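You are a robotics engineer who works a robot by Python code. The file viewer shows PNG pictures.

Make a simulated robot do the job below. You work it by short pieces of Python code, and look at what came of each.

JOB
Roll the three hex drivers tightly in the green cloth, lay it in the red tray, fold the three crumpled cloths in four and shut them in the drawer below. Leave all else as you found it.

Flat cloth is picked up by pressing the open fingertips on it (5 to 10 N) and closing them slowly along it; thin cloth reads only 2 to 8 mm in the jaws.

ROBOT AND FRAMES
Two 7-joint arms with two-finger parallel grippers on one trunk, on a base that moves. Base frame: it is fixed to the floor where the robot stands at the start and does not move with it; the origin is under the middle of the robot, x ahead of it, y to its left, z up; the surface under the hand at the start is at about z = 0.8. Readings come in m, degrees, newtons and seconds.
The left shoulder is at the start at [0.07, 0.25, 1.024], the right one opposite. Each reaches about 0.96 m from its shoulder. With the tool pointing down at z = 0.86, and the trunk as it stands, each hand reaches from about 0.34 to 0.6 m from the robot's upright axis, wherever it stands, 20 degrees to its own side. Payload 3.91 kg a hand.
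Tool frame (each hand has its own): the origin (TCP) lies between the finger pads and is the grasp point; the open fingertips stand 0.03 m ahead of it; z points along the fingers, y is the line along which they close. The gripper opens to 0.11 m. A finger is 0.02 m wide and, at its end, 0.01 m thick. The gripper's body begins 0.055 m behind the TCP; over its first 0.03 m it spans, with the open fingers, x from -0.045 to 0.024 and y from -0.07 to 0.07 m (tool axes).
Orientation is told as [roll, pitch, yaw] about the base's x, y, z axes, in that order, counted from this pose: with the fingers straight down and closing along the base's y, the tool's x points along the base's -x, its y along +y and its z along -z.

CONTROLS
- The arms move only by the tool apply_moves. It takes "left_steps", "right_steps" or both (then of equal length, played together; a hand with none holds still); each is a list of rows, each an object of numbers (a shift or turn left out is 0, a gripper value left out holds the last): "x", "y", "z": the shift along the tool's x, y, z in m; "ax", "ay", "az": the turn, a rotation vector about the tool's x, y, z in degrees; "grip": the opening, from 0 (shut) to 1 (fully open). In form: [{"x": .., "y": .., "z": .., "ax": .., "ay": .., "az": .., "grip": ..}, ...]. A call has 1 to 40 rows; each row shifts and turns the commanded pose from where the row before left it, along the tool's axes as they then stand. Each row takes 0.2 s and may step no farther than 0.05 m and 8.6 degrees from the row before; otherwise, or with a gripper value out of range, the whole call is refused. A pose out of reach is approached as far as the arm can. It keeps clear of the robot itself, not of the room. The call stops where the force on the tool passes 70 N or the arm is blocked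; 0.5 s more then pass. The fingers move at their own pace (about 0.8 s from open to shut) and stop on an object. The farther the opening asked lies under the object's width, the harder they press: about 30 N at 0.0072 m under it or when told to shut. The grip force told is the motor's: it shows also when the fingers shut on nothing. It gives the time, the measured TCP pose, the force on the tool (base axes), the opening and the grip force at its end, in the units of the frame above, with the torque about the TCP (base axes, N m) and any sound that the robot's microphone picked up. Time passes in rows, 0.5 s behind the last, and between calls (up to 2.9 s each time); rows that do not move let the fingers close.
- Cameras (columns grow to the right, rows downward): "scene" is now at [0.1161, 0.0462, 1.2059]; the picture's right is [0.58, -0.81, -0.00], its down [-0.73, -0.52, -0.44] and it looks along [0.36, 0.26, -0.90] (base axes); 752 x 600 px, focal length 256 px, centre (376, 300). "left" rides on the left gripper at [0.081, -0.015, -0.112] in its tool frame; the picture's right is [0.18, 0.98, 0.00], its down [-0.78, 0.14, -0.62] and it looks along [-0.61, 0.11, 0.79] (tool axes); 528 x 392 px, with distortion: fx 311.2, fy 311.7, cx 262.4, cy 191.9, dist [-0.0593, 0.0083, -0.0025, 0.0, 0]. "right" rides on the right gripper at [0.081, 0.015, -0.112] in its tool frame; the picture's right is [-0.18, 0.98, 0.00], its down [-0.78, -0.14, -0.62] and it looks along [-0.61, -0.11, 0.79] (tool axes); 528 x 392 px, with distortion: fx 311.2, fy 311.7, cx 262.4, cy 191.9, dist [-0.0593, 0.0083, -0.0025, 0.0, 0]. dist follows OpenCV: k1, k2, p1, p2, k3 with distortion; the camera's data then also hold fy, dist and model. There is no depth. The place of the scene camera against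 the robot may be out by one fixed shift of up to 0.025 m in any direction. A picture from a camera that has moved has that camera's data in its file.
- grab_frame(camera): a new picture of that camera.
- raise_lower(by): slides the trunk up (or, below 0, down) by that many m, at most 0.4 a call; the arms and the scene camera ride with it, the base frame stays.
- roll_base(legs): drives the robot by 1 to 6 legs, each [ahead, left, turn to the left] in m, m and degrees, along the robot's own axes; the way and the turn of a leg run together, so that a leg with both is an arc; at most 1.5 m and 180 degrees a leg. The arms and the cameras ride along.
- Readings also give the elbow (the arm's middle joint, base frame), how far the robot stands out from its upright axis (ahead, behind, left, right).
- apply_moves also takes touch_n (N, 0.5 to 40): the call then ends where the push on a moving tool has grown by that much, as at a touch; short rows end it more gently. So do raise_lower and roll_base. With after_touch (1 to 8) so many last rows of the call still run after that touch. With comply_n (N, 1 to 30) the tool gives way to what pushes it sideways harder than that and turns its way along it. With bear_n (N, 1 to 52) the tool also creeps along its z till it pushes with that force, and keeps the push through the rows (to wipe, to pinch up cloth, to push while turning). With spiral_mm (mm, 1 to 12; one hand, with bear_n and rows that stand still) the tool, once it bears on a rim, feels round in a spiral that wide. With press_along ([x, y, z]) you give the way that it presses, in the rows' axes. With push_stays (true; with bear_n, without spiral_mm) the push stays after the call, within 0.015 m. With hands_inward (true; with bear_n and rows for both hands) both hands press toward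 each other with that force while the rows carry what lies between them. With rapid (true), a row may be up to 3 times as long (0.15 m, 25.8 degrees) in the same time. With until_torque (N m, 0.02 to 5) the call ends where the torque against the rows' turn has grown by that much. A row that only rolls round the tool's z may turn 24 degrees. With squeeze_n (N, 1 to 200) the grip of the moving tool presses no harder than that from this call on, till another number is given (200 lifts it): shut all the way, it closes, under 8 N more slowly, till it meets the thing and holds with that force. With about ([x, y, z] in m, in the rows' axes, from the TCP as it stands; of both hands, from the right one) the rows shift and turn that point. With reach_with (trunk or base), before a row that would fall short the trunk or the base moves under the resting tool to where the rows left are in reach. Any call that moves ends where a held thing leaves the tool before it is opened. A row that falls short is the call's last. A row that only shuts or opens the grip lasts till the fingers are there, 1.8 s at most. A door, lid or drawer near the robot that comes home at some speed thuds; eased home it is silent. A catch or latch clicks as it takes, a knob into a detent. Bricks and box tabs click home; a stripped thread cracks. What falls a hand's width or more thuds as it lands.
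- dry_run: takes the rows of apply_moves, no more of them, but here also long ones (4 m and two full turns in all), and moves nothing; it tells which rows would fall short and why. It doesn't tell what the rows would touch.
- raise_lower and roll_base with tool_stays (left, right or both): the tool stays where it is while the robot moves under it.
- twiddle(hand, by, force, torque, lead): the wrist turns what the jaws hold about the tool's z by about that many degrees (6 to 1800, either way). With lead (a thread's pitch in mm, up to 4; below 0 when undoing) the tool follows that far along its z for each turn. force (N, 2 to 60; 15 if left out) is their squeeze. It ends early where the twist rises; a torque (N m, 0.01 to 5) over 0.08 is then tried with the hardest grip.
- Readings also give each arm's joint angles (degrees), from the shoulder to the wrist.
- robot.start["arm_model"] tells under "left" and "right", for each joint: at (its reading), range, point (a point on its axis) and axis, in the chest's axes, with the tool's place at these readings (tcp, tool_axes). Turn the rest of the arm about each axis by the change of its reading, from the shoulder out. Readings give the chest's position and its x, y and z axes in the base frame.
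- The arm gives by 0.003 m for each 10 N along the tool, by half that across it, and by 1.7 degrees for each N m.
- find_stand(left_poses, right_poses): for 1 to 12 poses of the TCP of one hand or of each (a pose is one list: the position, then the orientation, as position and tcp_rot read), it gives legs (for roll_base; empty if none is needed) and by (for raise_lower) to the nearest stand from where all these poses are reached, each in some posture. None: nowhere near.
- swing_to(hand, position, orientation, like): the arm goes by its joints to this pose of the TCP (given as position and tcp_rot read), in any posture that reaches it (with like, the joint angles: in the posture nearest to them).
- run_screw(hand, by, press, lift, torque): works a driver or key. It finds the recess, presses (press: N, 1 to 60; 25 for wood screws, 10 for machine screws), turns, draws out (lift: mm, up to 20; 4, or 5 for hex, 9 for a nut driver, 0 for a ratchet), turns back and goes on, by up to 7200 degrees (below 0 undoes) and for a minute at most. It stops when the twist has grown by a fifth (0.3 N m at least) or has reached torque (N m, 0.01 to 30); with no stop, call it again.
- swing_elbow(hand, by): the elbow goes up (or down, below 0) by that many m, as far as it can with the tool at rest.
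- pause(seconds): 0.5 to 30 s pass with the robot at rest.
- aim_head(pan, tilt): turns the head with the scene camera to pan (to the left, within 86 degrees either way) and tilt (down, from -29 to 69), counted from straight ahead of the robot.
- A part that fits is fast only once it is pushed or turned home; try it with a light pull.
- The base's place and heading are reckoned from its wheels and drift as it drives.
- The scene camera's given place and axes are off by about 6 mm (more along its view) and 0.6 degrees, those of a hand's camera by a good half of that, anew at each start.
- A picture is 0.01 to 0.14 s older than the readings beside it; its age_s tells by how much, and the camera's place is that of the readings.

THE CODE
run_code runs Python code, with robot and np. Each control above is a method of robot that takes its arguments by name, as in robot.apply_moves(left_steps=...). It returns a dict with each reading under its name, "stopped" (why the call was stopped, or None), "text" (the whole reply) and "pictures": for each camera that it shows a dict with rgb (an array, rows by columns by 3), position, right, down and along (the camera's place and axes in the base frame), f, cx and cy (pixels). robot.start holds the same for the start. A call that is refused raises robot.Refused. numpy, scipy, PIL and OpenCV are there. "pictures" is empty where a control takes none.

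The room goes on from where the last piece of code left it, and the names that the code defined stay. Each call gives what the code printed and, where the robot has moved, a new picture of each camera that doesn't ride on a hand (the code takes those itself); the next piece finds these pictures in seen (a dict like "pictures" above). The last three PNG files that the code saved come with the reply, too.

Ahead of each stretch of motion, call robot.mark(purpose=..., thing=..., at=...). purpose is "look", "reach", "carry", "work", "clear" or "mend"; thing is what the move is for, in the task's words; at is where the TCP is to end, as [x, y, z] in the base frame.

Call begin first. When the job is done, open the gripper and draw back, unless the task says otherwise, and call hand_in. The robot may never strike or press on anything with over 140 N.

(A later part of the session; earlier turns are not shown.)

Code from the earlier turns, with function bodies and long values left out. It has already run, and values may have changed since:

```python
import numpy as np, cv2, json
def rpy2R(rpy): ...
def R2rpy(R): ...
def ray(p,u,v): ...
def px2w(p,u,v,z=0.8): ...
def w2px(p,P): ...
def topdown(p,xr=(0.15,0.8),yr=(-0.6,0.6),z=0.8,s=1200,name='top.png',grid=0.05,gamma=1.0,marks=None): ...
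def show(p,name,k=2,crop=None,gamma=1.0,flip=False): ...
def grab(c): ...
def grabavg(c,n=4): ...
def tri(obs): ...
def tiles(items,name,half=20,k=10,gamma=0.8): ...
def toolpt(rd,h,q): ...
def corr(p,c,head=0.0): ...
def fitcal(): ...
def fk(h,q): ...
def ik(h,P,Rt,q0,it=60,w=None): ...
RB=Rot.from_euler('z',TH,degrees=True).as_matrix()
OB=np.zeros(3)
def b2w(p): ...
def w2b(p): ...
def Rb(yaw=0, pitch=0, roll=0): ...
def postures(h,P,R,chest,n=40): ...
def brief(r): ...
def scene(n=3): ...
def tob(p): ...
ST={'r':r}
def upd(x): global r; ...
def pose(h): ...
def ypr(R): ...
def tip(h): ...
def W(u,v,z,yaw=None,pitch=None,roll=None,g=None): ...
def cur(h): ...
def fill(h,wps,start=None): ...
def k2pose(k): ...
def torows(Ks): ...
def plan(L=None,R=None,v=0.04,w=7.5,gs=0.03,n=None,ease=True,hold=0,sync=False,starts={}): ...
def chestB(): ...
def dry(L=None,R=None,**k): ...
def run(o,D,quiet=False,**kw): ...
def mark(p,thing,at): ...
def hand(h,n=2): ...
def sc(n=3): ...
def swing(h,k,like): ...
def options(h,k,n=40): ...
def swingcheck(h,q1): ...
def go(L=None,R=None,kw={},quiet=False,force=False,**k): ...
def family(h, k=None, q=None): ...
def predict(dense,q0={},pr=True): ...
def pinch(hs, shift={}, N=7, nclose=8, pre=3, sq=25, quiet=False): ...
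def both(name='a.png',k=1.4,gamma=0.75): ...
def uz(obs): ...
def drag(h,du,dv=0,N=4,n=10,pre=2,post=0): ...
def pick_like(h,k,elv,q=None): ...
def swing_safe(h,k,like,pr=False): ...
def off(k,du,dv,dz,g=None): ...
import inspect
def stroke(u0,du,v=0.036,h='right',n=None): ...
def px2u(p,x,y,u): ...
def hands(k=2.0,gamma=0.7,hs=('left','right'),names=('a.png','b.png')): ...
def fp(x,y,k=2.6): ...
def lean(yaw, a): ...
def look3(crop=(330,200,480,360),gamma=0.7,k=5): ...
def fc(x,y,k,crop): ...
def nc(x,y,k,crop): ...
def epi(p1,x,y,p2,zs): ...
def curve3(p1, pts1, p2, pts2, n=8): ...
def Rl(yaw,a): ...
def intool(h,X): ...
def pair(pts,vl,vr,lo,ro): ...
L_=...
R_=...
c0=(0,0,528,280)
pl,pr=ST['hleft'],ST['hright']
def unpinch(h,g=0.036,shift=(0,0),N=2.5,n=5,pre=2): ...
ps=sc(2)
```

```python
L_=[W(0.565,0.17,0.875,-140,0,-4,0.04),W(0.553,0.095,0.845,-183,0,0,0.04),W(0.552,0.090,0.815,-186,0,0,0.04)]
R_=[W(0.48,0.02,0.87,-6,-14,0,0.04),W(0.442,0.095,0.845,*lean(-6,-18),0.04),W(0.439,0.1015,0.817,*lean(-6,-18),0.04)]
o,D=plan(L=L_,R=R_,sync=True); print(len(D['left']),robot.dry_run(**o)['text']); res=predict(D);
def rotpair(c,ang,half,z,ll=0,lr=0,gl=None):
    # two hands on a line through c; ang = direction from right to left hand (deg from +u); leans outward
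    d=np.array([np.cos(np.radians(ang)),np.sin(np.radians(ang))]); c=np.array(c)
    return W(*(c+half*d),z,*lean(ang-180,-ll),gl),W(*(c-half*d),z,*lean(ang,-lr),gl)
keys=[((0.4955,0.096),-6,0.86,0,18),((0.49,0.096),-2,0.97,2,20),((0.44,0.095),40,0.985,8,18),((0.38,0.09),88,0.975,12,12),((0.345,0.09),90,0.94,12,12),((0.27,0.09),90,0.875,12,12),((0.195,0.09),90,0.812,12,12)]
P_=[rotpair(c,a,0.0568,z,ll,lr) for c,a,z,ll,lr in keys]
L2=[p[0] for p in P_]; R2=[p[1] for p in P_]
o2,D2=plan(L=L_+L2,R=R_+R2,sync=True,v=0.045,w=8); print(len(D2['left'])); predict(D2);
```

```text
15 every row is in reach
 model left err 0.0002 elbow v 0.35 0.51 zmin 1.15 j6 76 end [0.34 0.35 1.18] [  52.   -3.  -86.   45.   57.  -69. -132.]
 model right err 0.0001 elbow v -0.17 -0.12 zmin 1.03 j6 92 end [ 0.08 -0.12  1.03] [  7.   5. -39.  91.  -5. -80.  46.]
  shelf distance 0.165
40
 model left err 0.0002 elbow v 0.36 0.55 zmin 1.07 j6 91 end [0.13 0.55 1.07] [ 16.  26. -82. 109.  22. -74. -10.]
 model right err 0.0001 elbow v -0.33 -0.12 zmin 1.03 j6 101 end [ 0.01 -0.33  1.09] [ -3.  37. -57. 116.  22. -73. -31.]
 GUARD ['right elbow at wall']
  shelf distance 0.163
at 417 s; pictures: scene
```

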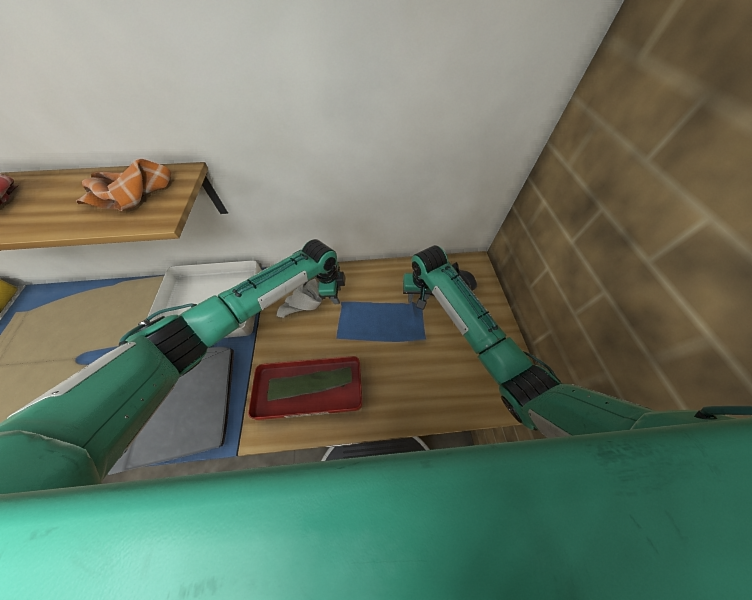

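```python
def test(keys,half=0.0568,pre=True):
    P_=[rotpair(c,a,half,z,ll,lr) for c,a,z,ll,lr in keys]
    L2=[p[0] for p in P_]; R2=[p[1] for p in P_]
    o2,D2=plan(L=(L_ if pre else [])+L2,R=(R_ if pre else [])+R2,sync=True,v=0.045,w=8); r_=predict(D2); return L2,R2,D2,r_
print('no rotation, lay to the right, F2 at v=0.02')
test([((0.4955,0.096),-6,0.86,0,18),((0.48,0.10),-4,0.97,2,20),((0.33,0.15),0,0.985,4,20),((0.27,0.165),0,0.95,4,20),((0.26,0.09),0,0.875,4,20),((0.26,0.015),0,0.812,4,20)]);
print('no rotation, lay to the left, F2 at v=0.0')
test([((0.4955,0.096),-6,0.86,0,18),((0.48,0.08),-4,0.97,2,20),((0.33,-0.10),0,0.985,4,20),((0.27,-0.15),0,0.95,4,20),((0.26,-0.08),0,0.875,4,20),((0.26,0.0),0,0.812,4,20)]);
print('no rotation, lay to the right, F2 at v=-0.16')
test([((0.4955,0.096),-6,0.86,0,18),((0.48,0.08),-4,0.97,2,20),((0.33,0.03),0,0.985,4,20),((0.27,0.0),0,0.95,4,20),((0.26,-0.08),0,0.875,4,20),((0.26,-0.16),0,0.812,4,20)]);
k=[0.195,0.033,0.812,*lean(90,-12),0]
for q,e in family('right',k,[-3,37,-57,116,22,-73,-31])[::2]: print(q.round(),e.round(2))
```

```text
no rotation, lay to the right, F2 at v=0.02
 model left err 0.0001 elbow v 0.36 0.53 zmin 1.12 j6 93 end [0.28 0.37 1.12] [ 41.  -1. -93.  76.  46. -79. -97.]
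 model right err 0.0001 elbow v -0.29 -0.12 zmin 1.02 j6 108 end [-0.07 -0.29  1.08] [-17.  31. -52. 118. -13. -73.  61.]
 GUARD ['right elbow at wall']
  shelf distance 0.159
no rotation, lay to the left, F2 at v=0.0
 model left err 0.021 elbow v 0.23 0.51 zmin 1.15 j6 91 end [0.31 0.35 1.15] [  47.   -4. -101.   74.   53.  -74.  -93.]
 model right err 0.0003 elbow v -0.37 -0.12 zmin 1.03 j6 103 end [-0.16 -0.22  1.09] [-31.  19. -32. 118. -15. -67.  41.]
 GUARD ['right elbow at wall']
  shelf distance 0.165
no rotation, lay to the right, F2 at v=-0.16
 model left err 0.0736 elbow v 0.23 0.51 zmin 1.12 j6 94 end [0.23 0.23 1.12] [  34.  -22.  -81.   47.   35.  -80. -103.]
 model right err 0.0001 elbow v -0.39 -0.12 zmin 1.03 j6 104 end [-0.11 -0.39  1.18] [-32.  48. -29. 120.   1. -54.  54.]
 GUARD ['right elbow at wall']
  shelf distance 0.165
[ -33.  -22.    1.  116.   -6.  -84. -102.] [-0.16  0.05  1.1 ]
[-32. -10.  -7. 116.  -0. -85. -89.] [-0.17 -0.03  1.08]
[-30.   1. -15. 116.   5. -84. -77.] [-0.16 -0.11  1.07]
[-26.  12. -24. 116.  11. -83. -64.] [-0.13 -0.18  1.06]
[-20.  22. -34. 116.  15. -80. -52.] [-0.09 -0.24  1.06]
[-12.  31. -45. 116.  19. -76. -41.] [-0.04 -0.29  1.08]
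[ -3.  37. -57. 116.  22. -73. -31.] [ 0.01 -0.33  1.09]
[  7.  41. -70. 116.  25. -69. -21.] [ 0.06 -0.35  1.11]
[ 18.  43. -83. 116.  26. -65. -12.] [ 0.12 -0.36  1.13]
[ 29.  43. -96. 116.  27. -61.  -3.] [ 0.17 -0.36  1.15]
[  40.   41. -110.  116.   27.  -57.    6.] [ 0.22 -0.35  1.18]
[  50.   37. -122.  116.   26.  -53.   16.] [ 0.27 -0.33  1.2 ]
[  59.   32. -134.  116.   24.  -48.   28.] [ 0.31 -0.3   1.23]
[  66.   24. -144.  116.   21.  -45.   41.] [ 0.35 -0.26  1.26]
at 417 s; pictures: none, as the robot has not moved
```

```python
mark('reach','middle of the half-folded blue cloth',[0.495,0.096,0.84])
go(L=L_,R=R_,sync=True)
hands(2.0)
```

```text
t=421.1 stop=None base=[-0.0267, 0.1545, -8.6] chest z=1.4226
 left: P[0.552  0.0902 0.8448] tip[0.5521 0.0902 0.8148] rpy[1.000e-01 3.000e-01 1.738e+02] F[-0.3 -0.6 -0.2] op=0.0408 gf=0.1 el[0.33 0.36 1.18] q[  52   -3  -85   46   56  -69 -132]
 right: P[0.4293 0.1015 0.8453] tip[0.4387 0.1007 0.8168] rpy[  0.3 -18.3  -5.7] F[ 0.6 -0.4 -0.1] op=0.0396 gf=0.0 el[ 0.08 -0.12  1.03] q[  6   5 -39  91  -5 -80  46]
  | left joints allow a turn about the tool's z of: [40.0, -320.0]
  | right joints allow a turn about the tool's z of: [60.0, -300.0]
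  | stops so far: 1
at 421 s; pictures: scene, a.png, b.png
```

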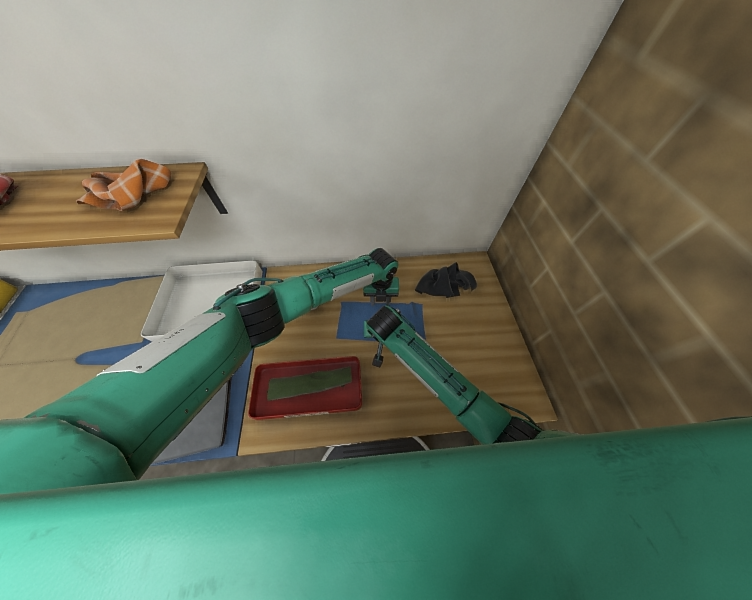

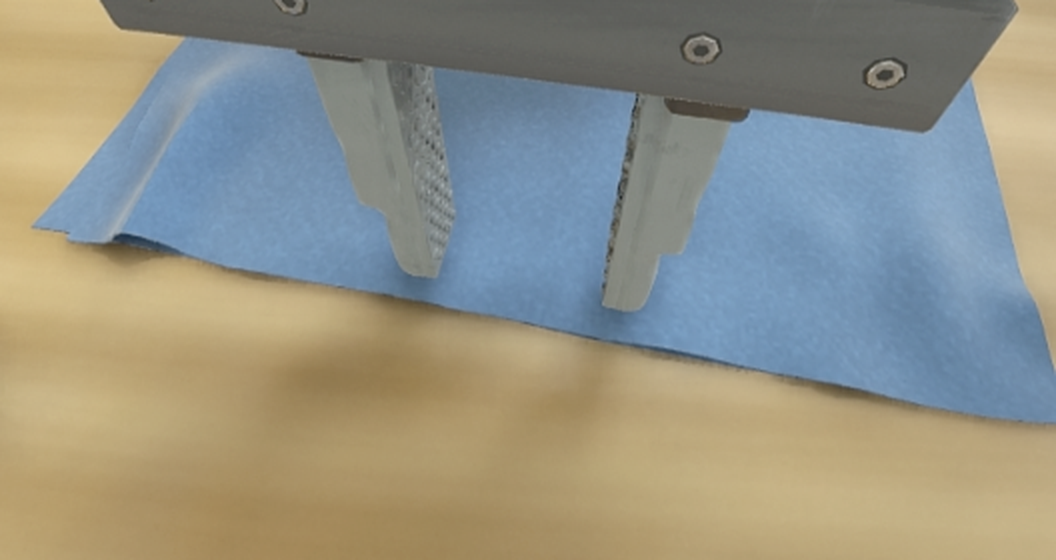

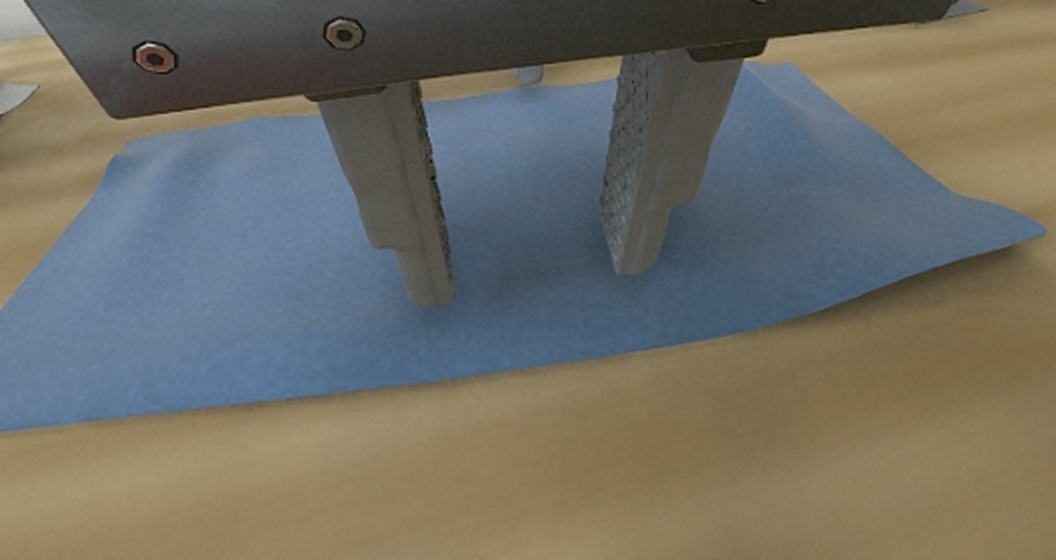

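```python
pl,pr=ST['hleft'],ST['hright']
print('far edge',px2w(pl,*fc(520,322,2,c0),0.803),'near fold',px2w(pr,*fc(545,367,2,c0),0.803))
print('corners',px2w(pl,*fc(33,228,2,c0),0.802),px2w(pl,*fc(1056,422,2,c0),0.803))
go(L=[W(0.552,0.090,0.8055)],R=[W(0.439,0.1015,0.8085)],n=2,ease=False,quiet=True)
mark('work','fold the blue cloth in four',[0.495,0.096,0.833])
pinch(['left','right'],nclose=8,pre=3)
hands(2.0)
```

```text
far edge [0.56292107 0.08821236 0.803     ] near fold [0.41446214 0.10552646 0.803     ]
corners [ 0.5435674  -0.06443009  0.802     ] [0.58140585 0.22394247 0.803     ]
t=426.3 stop=None base=[-0.0267, 0.1545, -8.6] chest z=1.4227
 left: P[0.5525 0.0888 0.8326] tip[0.5524 0.0887 0.8026] rpy[ 2.000e-01 -1.000e-01  1.738e+02] F[-0.8 -1.1  6. ] op=0.0021 gf=25.6 el[0.33 0.35 1.18] q[  51   -5  -85   42   57  -67 -134]
 right: P[0.4323 0.1033 0.834 ] tip[0.4418 0.1024 0.8056] rpy[  0.2 -18.5  -6. ] F[ 0.3 -0.1  7.8] op=0.0018 gf=26.9 el[ 0.08 -0.12  1.03] q[  7   4 -39  89  -6 -78  46]
  | left joints allow a turn about the tool's z of: [40.0, -320.0]
  | right joints allow a turn about the tool's z of: [60.0, -300.0]
  | stops so far: 1
at 426 s; pictures: scene, a.png, b.png
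```

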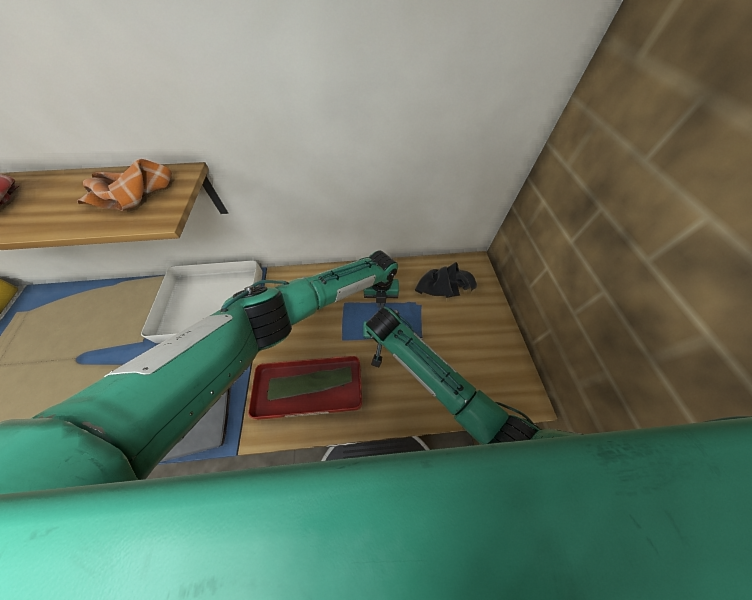

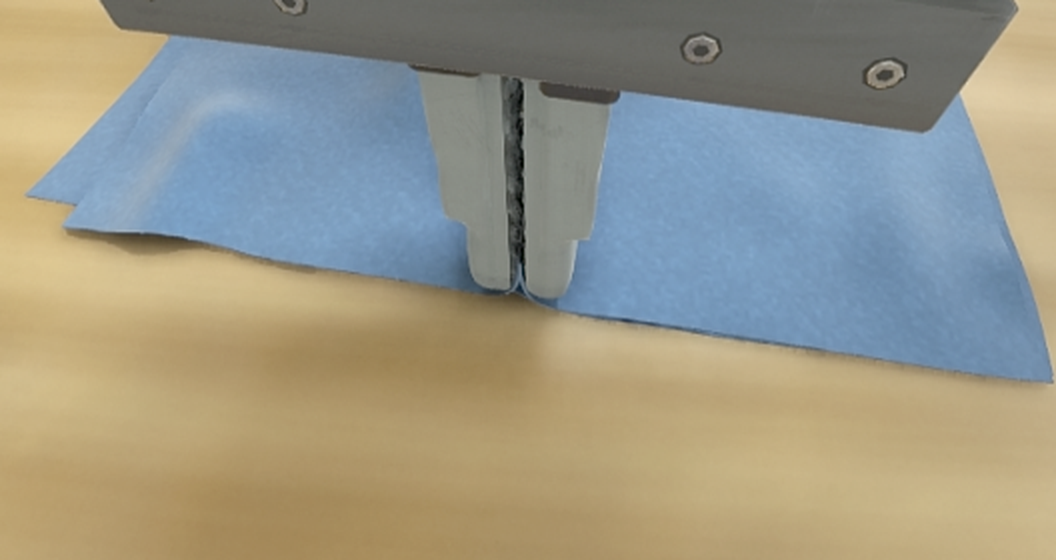

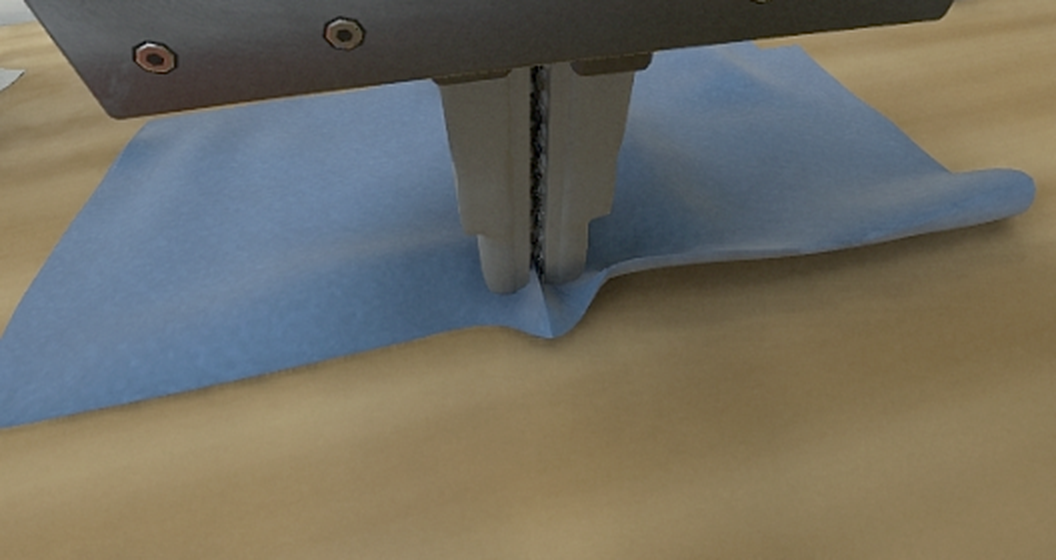

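```python
go(L=[W(0.5535,0.0885,0.86)],R=[W(0.4405,0.1025,0.862)],v=0.02)
hands(2.0)
```

```text
t=427.8 stop=None base=[-0.0267, 0.1545, -8.6] chest z=1.4227
 left: P[0.5523 0.09   0.8864] tip[0.5522 0.09   0.8564] rpy[  0.   -0.2 173.9] F[-2.1 -0.7 -0.4] op=0.0021 gf=25.2 el[0.34 0.38 1.19] q[  54    0  -84   54   57  -74 -129]
 right: P[0.431  0.1029 0.8873] tip[0.4404 0.1019 0.8588] rpy[ -0.  -18.4  -6. ] F[ 2.6 -0.2 -0.4] op=0.0018 gf=26.7 el[ 0.08 -0.12  1.03] q[  7   5 -38  97  -5 -86  44]
  | left joints allow a turn about the tool's z of: [40.0, -290.0]
  | right joints allow a turn about the tool's z of: [50.0, -300.0]
  | stops so far: 1
at 428 s; pictures: scene, a.png, b.png
```

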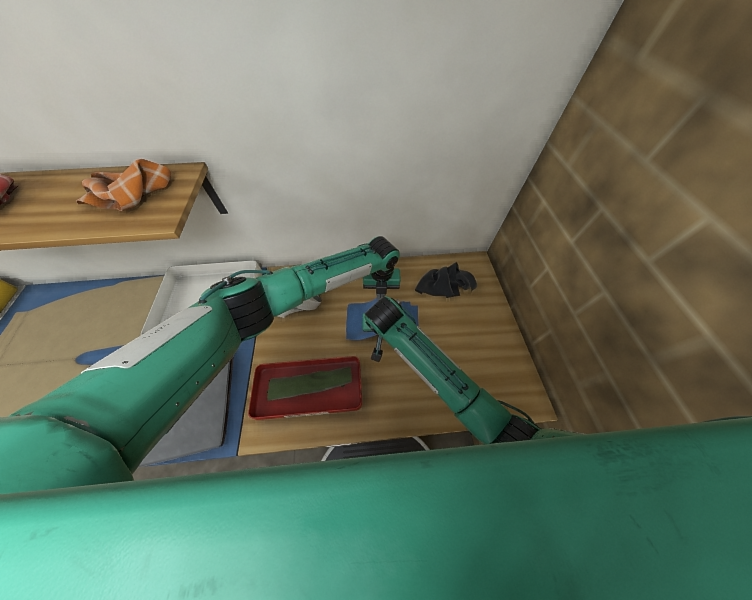

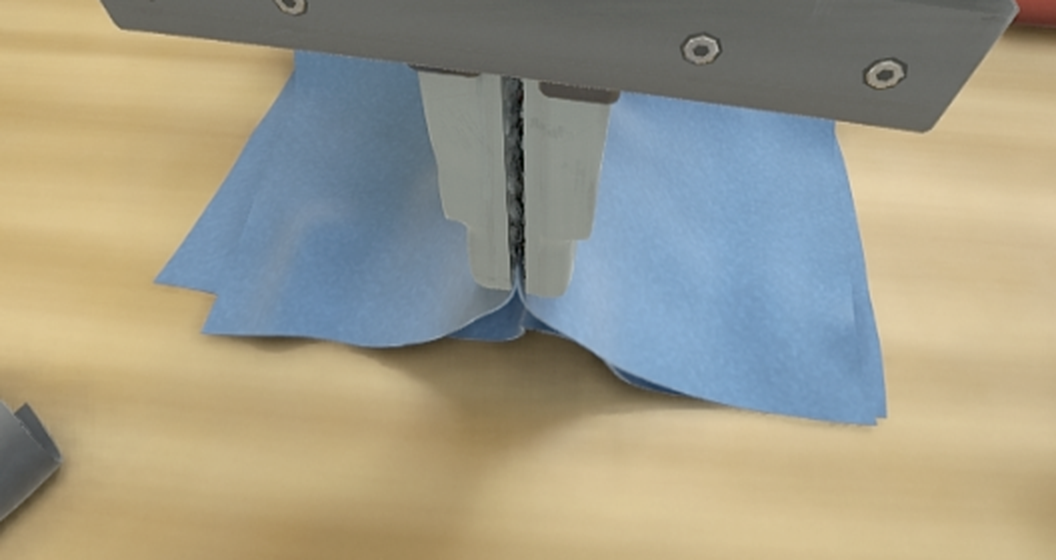

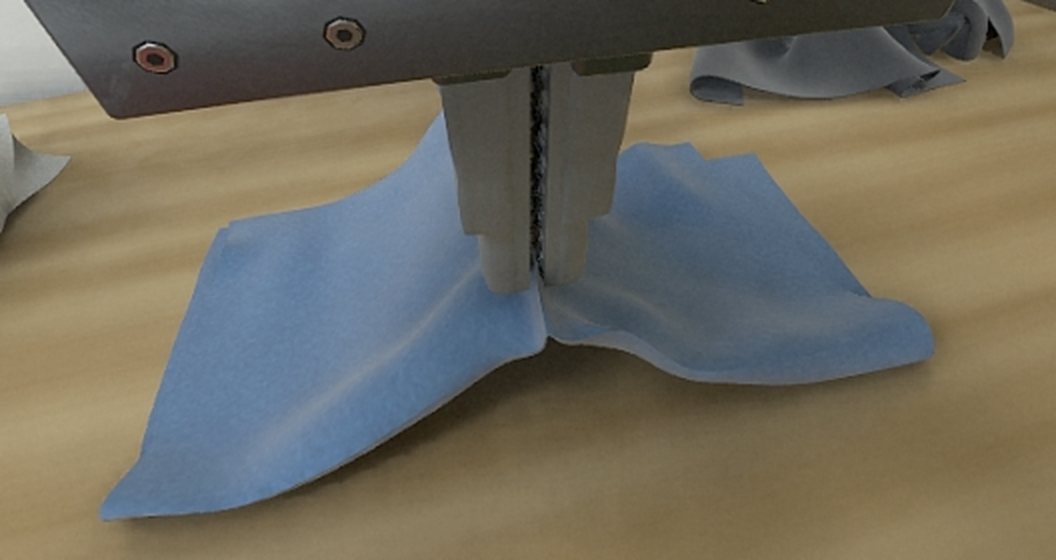

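```python
pl=ST['hleft']
q=dict(pl); q['position']=np.array(pl['position'])+[0.0002,-0.0013,-0.0538]
print('after pinch: lower R',px2w(q,*fc(27,194,2,c0),0.802),'top R',px2w(q,*fc(65,228,2,c0),0.804),'L',px2w(q,*fc(1052,382,2,c0),0.803))
q['position']=np.array(pl['position'])+[0,0,-0.0416]
print('before: lower R',px2w(q,*fc(33,228,2,c0),0.802),'top R',px2w(q,*fc(68,240,2,c0),0.804),'L',px2w(q,*fc(1056,422,2,c0),0.803))
print('now: lower R',px2w(pl,*fc(155,283,2,c0),0.802),'top R',px2w(pl,*fc(202,332,2,c0),0.804),'L low',px2w(pl,*fc(887,416,2,c0),0.802),'L top',px2w(pl,*fc(877,424,2,c0),0.803))
print('lower apex',[px2u(pl,*fc(524,328,2,c0),u).round(3) for u in (0.55,0.555,0.56)])
show(hand('left',3),'a.png',k=8,crop=(200,80,330,160),gamma=0.9,flip=True)
```

```text
after pinch: lower R [ 0.53997749 -0.06201065  0.802     ] top R [ 0.55182128 -0.04154276  0.804     ] L [0.57670125 0.21483368 0.803     ]
before: lower R [ 0.54400401 -0.06444137  0.802     ] top R [ 0.54843864 -0.04877507  0.804     ] L [0.58183528 0.2231356  0.803     ]
now: lower R [ 0.53884408 -0.04714458  0.802     ] top R [ 0.55647503 -0.02112122  0.804     ] L low [0.56786335 0.20325926 0.802     ] L top [0.57085971 0.19886434 0.803     ]
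lower apex [array([0.55 , 0.087, 0.812]), array([0.555, 0.088, 0.823]), array([0.56 , 0.088, 0.834])]
at 428 s; pictures: a.png
```

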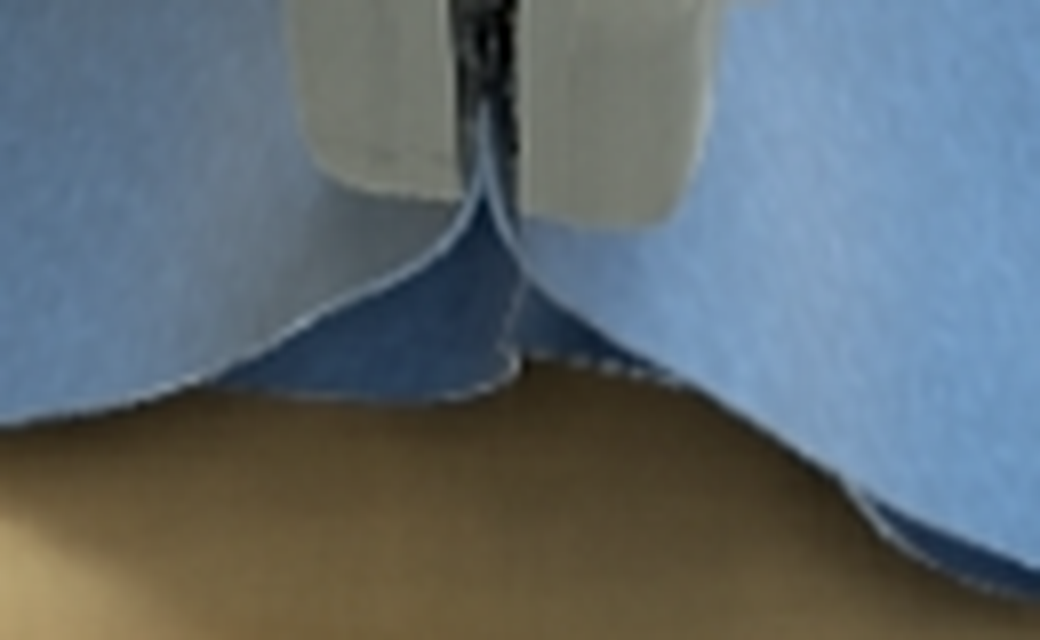

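```python
mark('mend','both layers of the blue cloth',[0.547,0.089,0.834])
go(L=[W(0.552,0.089,0.848,g=0.0),W(0.550,0.089,0.845,g=0.035),W(0.547,0.089,0.83,g=0.06),W(0.547,0.089,0.8065,g=0.06)],v=0.015,kw=dict(squeeze_n=200),quiet=True)
p=hand('left',2); show(p,'b.png',k=2,crop=c0,gamma=0.8,flip=True)
pinch(['left'],nclose=9,pre=2,N=6)
p=hand('left',2); show(p,'a.png',k=2,crop=c0,gamma=0.8,flip=True)
p=hand('right',2); show(p,'c.png',k=2,crop=c0,gamma=0.7,flip=True)
```

```text
t=434.5 stop=None base=[-0.0267, 0.1545, -8.6] chest z=1.4226
 left: P[0.5481 0.0876 0.833 ] tip[0.5481 0.0876 0.803 ] rpy[ 0.000e+00 -1.000e-01  1.738e+02] F[-1.4  0.6  7.4] op=0.0033 gf=30.2 el[0.33 0.35 1.17] q[  51   -4  -84   43   55  -68 -133]
 right: P[0.4306 0.1033 0.8872] tip[0.44   0.1023 0.8587] rpy[ -0.  -18.4  -6. ] F[ 0.8 -0.4 -0.5] op=0.0018 gf=26.1 el[ 0.08 -0.12  1.03] q[  7   5 -38  97  -5 -86  44]
  | left joints allow a turn about the tool's z of: [40.0, -300.0]
  | stops so far: 1
at 435 s; pictures: scene, b.png, a.png, c.png
```

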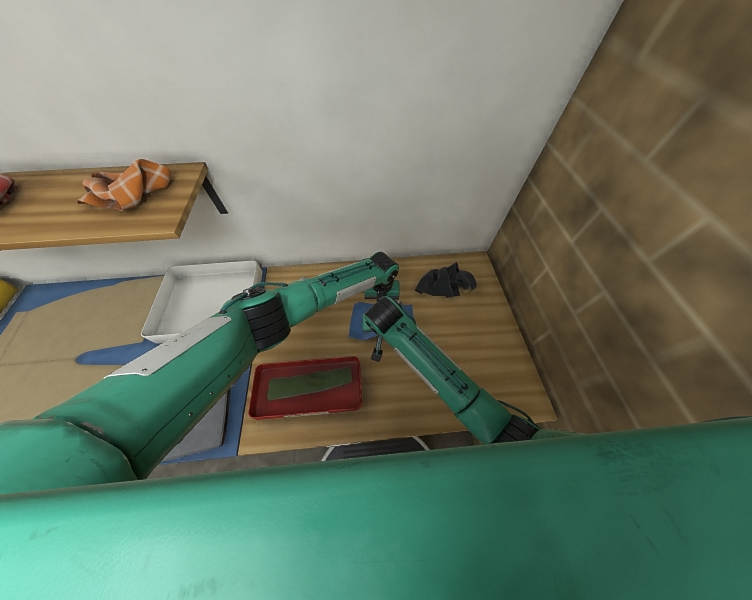

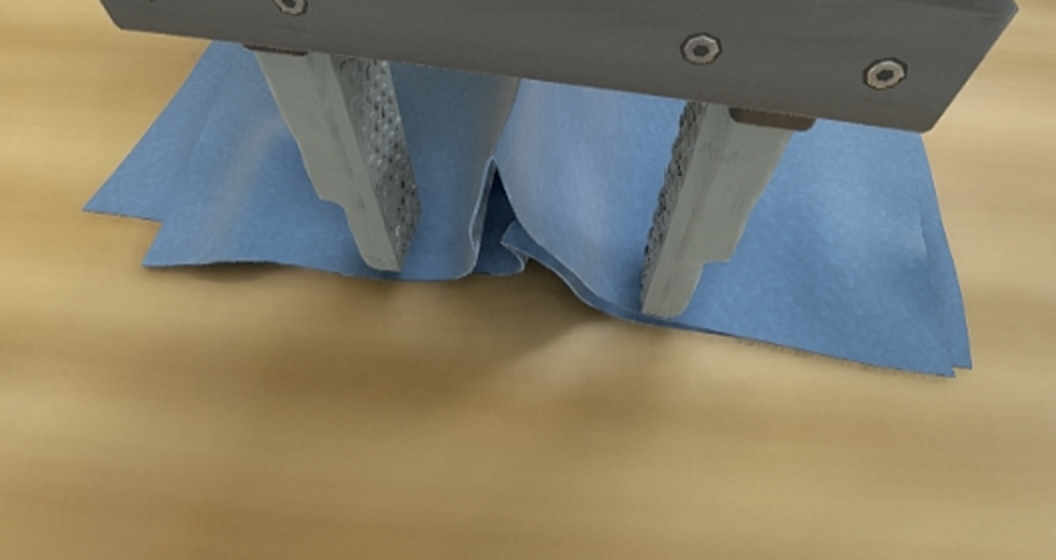

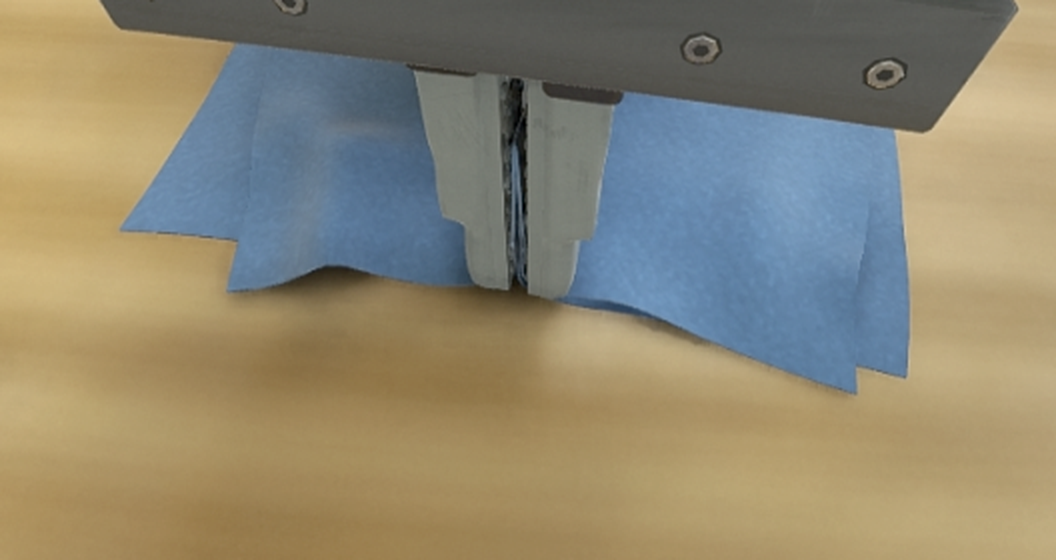

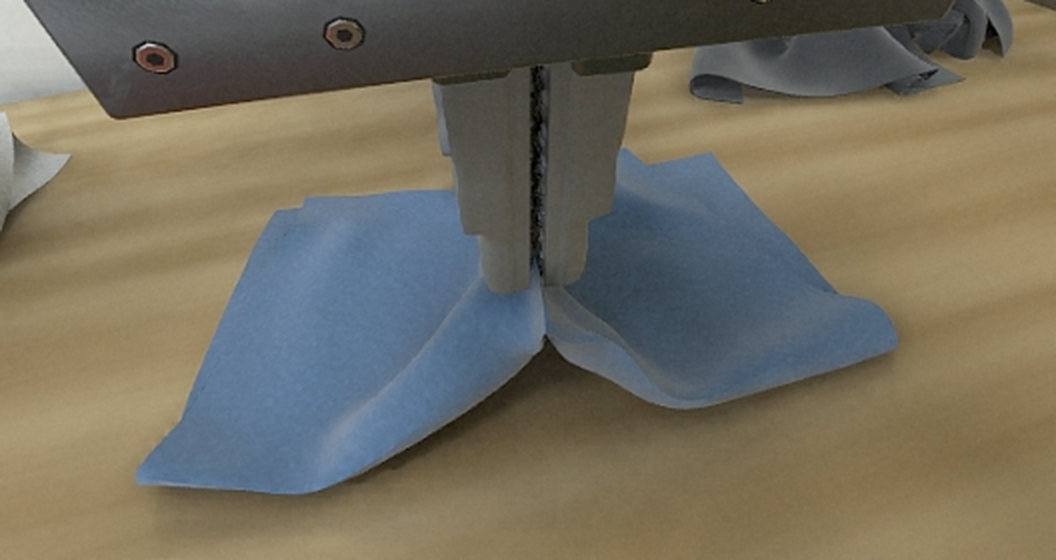

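```python
R_=[W(0.438,0.102,0.858,*lean(-6,-18),0.03),W(0.40,0.07,0.885,-6,-20,0,0.04),W(0.37,-0.03,0.93,-6,-22,0,0.05),W(0.36,-0.07,0.94,-6,-22,0,0.05)]
L_=[W(0.548,0.088,0.806,-186,0,0),W(0.548,0.09,0.87,-180,-2,0),W(0.54,0.11,1.0,-150,-15,-5),W(0.53,0.12,1.06,-130,-25,-10)]
o,D=plan(L=L_,R=R_,sync=True); print(len(D['left']),robot.dry_run(**o)['text']); res=predict(D);
print(ST['r']['text'][-900:])
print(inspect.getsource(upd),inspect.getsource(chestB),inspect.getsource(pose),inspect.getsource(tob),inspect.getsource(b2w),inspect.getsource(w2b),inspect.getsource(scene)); print(OB,RB)
```

```text
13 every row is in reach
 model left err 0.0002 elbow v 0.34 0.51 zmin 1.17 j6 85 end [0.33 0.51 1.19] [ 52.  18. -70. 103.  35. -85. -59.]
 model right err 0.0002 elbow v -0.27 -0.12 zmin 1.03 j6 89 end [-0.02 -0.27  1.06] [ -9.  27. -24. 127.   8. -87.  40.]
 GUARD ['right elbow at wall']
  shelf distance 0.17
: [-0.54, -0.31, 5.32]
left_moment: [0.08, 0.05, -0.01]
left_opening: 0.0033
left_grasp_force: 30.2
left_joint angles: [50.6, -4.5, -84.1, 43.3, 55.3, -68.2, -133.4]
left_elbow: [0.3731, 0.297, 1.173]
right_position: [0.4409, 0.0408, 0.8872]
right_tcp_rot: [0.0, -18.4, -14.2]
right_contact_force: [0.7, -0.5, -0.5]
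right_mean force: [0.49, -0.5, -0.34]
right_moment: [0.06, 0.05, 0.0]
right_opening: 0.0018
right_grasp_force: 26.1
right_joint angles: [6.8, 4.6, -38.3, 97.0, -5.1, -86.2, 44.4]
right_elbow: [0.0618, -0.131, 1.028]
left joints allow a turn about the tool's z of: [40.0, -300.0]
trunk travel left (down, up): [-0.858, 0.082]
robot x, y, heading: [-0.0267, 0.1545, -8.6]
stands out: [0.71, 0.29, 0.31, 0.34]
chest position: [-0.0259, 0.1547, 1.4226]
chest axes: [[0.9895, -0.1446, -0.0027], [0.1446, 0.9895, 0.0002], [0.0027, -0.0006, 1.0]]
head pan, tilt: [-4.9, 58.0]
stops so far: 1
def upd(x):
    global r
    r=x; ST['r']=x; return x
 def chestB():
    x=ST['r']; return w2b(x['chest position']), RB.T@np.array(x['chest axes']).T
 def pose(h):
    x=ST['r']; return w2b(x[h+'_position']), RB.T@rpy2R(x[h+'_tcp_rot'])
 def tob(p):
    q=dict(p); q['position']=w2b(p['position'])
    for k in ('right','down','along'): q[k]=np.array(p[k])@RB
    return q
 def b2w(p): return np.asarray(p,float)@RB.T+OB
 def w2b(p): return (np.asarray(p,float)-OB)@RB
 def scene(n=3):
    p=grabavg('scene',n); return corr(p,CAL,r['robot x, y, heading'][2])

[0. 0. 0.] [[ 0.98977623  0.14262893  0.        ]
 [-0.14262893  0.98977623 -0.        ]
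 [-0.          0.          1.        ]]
at 435 s; pictures: scene
```

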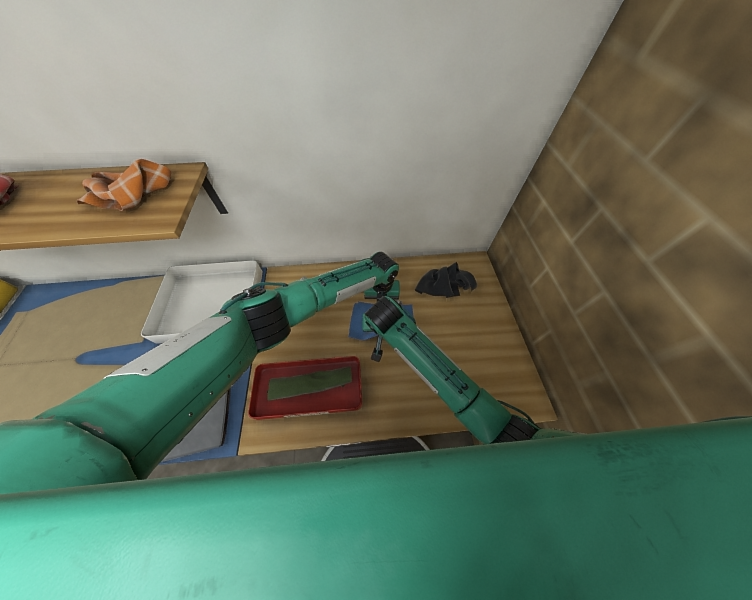

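```python
R_=[W(0.438,0.102,0.858,*lean(-6,-18),0.03),W(0.41,0.07,0.885,-12,-20,0,0.04),W(0.39,0.0,0.915,-22,-22,0,0.05),W(0.385,-0.04,0.92,-28,-22,0,0.05)]
mark('carry','the blue cloth',[0.52,0.125,1.085])
go(L=L_,R=R_,sync=True,v=0.035,kw={})
x=upd(robot.aim_head(pan=86,tilt=45)); p=robot.grab_frame(camera='scene')['pictures']['scene']; show(p,'a.png',k=1.4,gamma=0.8)
```

```text
t=438.0 stop=None base=[-0.0267, 0.1545, -8.6] chest z=1.4229
 left: P[0.5153 0.1264 1.083 ] tip[0.5278 0.1212 1.0562] rpy[  25.4    8.8 -130.3] F[-0.  -0.4  0. ] op=0.0033 gf=29.4 el[0.32 0.5  1.18] q[ 50  18 -69 104  33 -86 -59]
 right: P[ 0.3752 -0.0407  0.9478] tip[ 0.3863 -0.0408  0.9199] rpy[ 10.4 -19.1 -29.7] F[ 0.6 -0.4 -0.6] op=0.0486 gf=0.0 el[-0.02 -0.2   1.04] q[ -8  15 -21 121   2 -87  53]
  | left joints allow a turn about the tool's z of: [170.0, -160.0]
  | right joints allow a turn about the tool's z of: [70.0, -320.0]
  | stops so far: 1
at 440 s; pictures: scene, a.png
```

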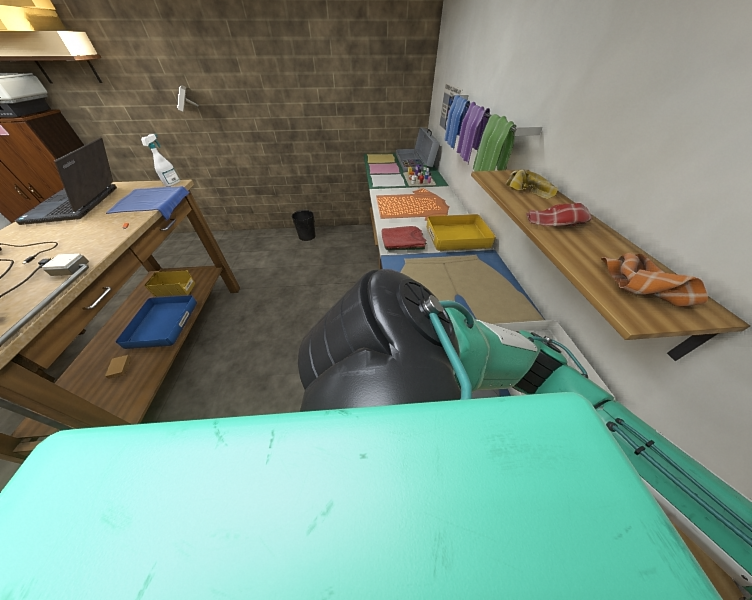

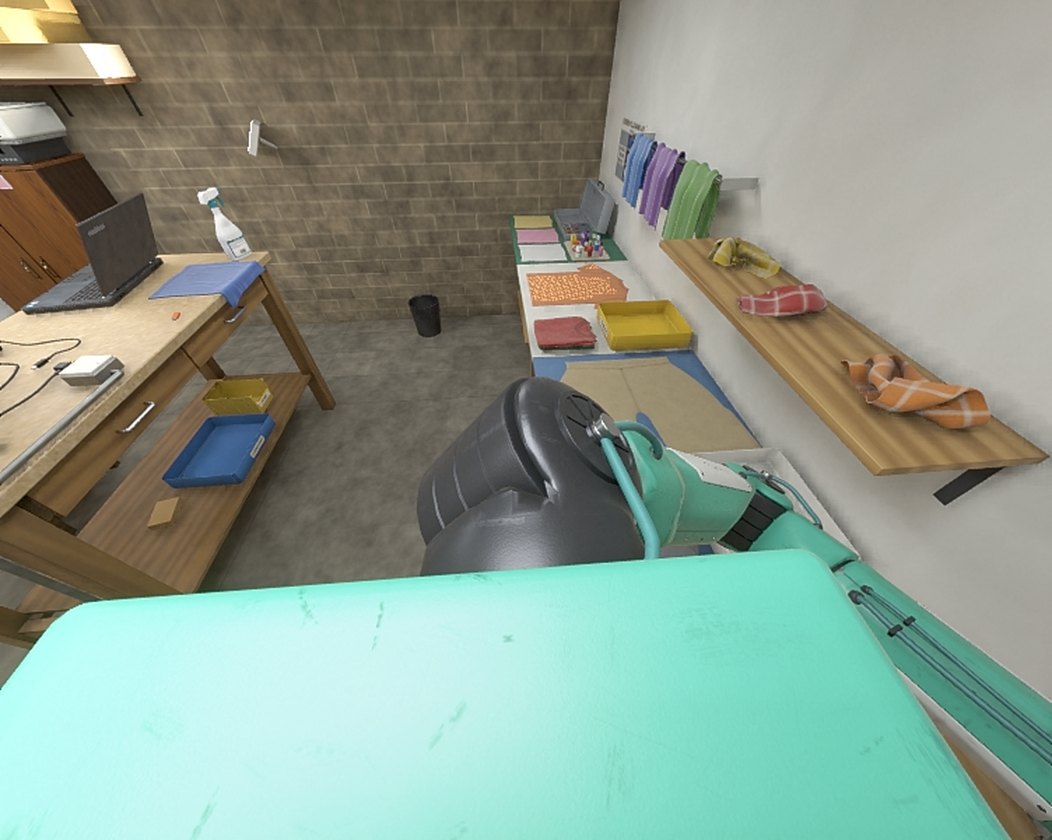

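```python
q=tob(p); print(q['position'])
print('far leg foot',px2w(q,237,292,0.0))
for z in (0.8,0.85,0.9): print(z,[px2w(q,x,y,z).round(2) for x,y in [(192,182),(100,267),(0,350)]])
for z in (0.2,0.25): print('shelf',[px2w(q,x,y,z).round(2) for x,y in [(221,268),(141,420)]])
x=upd(robot.aim_head(pan=-86,tilt=45)); p2=robot.grab_frame(camera='scene')['pictures']['scene']; show(p2,'a.png',k=1.2,gamma=0.8)
```

```text
[0.01058217 0.25188453 1.6351    ]
far leg foot [-1.15957316  2.08941712  0.        ]
0.8 [array([-1.4 ,  2.64,  0.8 ]), array([-1.38,  1.45,  0.8 ]), array([-1.41,  0.92,  0.8 ])]
0.85 [array([-1.32,  2.5 ,  0.85]), array([-1.29,  1.38,  0.85]), array([-1.32,  0.88,  0.85])]
0.9 [array([-1.23,  2.36,  0.9 ]), array([-1.21,  1.3 ,  0.9 ]), array([-1.24,  0.84,  0.9 ])]
shelf [array([-1.26,  2.2 ,  0.2 ]), array([-1.22,  0.87,  0.2 ])]
shelf [array([-1.22,  2.14,  0.25]), array([-1.18,  0.84,  0.25])]
at 443 s; pictures: scene, a.png
```

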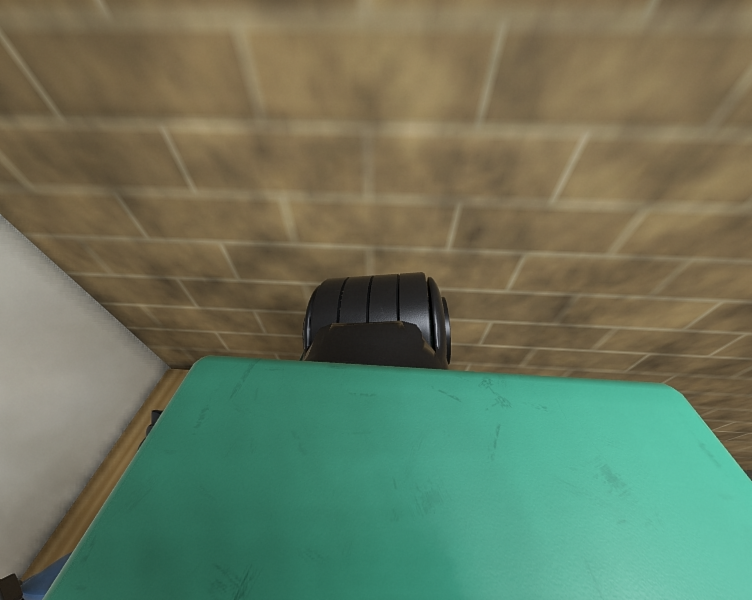

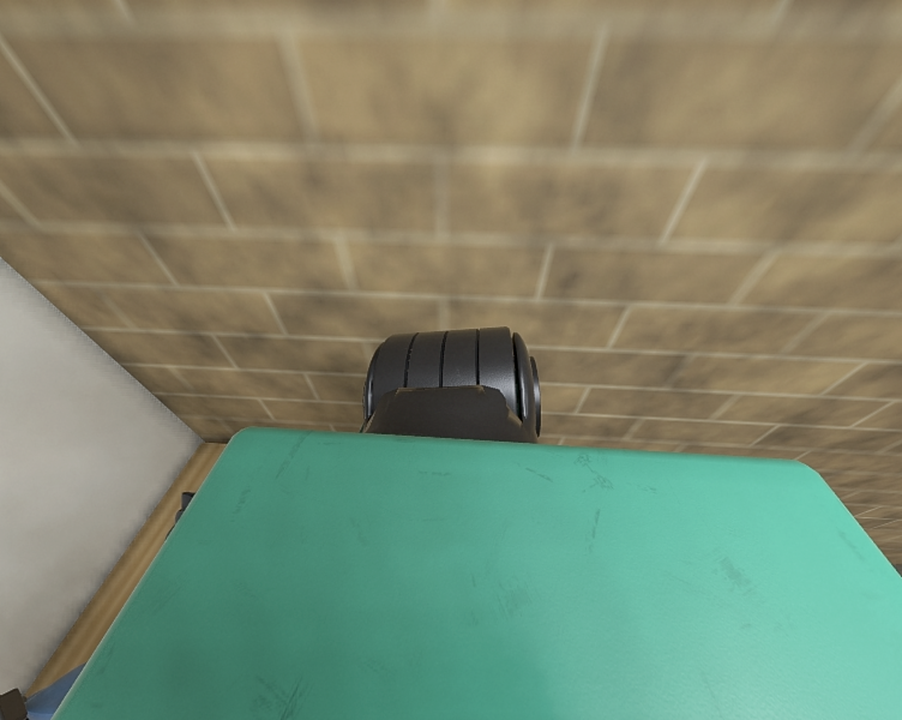

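```python
x=upd(robot.aim_head(pan=-5,tilt=58))
mark('reach','the drawer below',[0.05,-0.04,0.95])
x=upd(robot.roll_base(legs=[[-0.33,0,0]])); brief(x)
ps=sc(3); show(ps,'a.png',k=2.4,crop=(150,150,650,450),gamma=0.7)
hands(1.6,names=('b.png','c.png'))
```

```text
t=447.9 stop=None base=[-0.3607, 0.205, -8.7] chest z=1.423
 left: P[0.1823 0.124  1.0827] tip[0.1948 0.1187 1.056 ] rpy[  25.6    8.9 -130.6] F[ 0.  -0.7 -0.6] op=0.0033 gf=30.2 el[-0.01  0.5   1.18] q[ 50  18 -70 104  33 -86 -59]
 right: P[ 0.0412 -0.0422  0.9479] tip[ 0.0523 -0.0424  0.92  ] rpy[ 10.4 -19.1 -30. ] F[ 0.6 -0.2 -0.4] op=0.0486 gf=0.0 el[-0.36 -0.2   1.04] q[ -8  15 -21 121   2 -87  53]
  | stops so far: 1
at 449 s; pictures: scene, a.png, b.png, c.png
```

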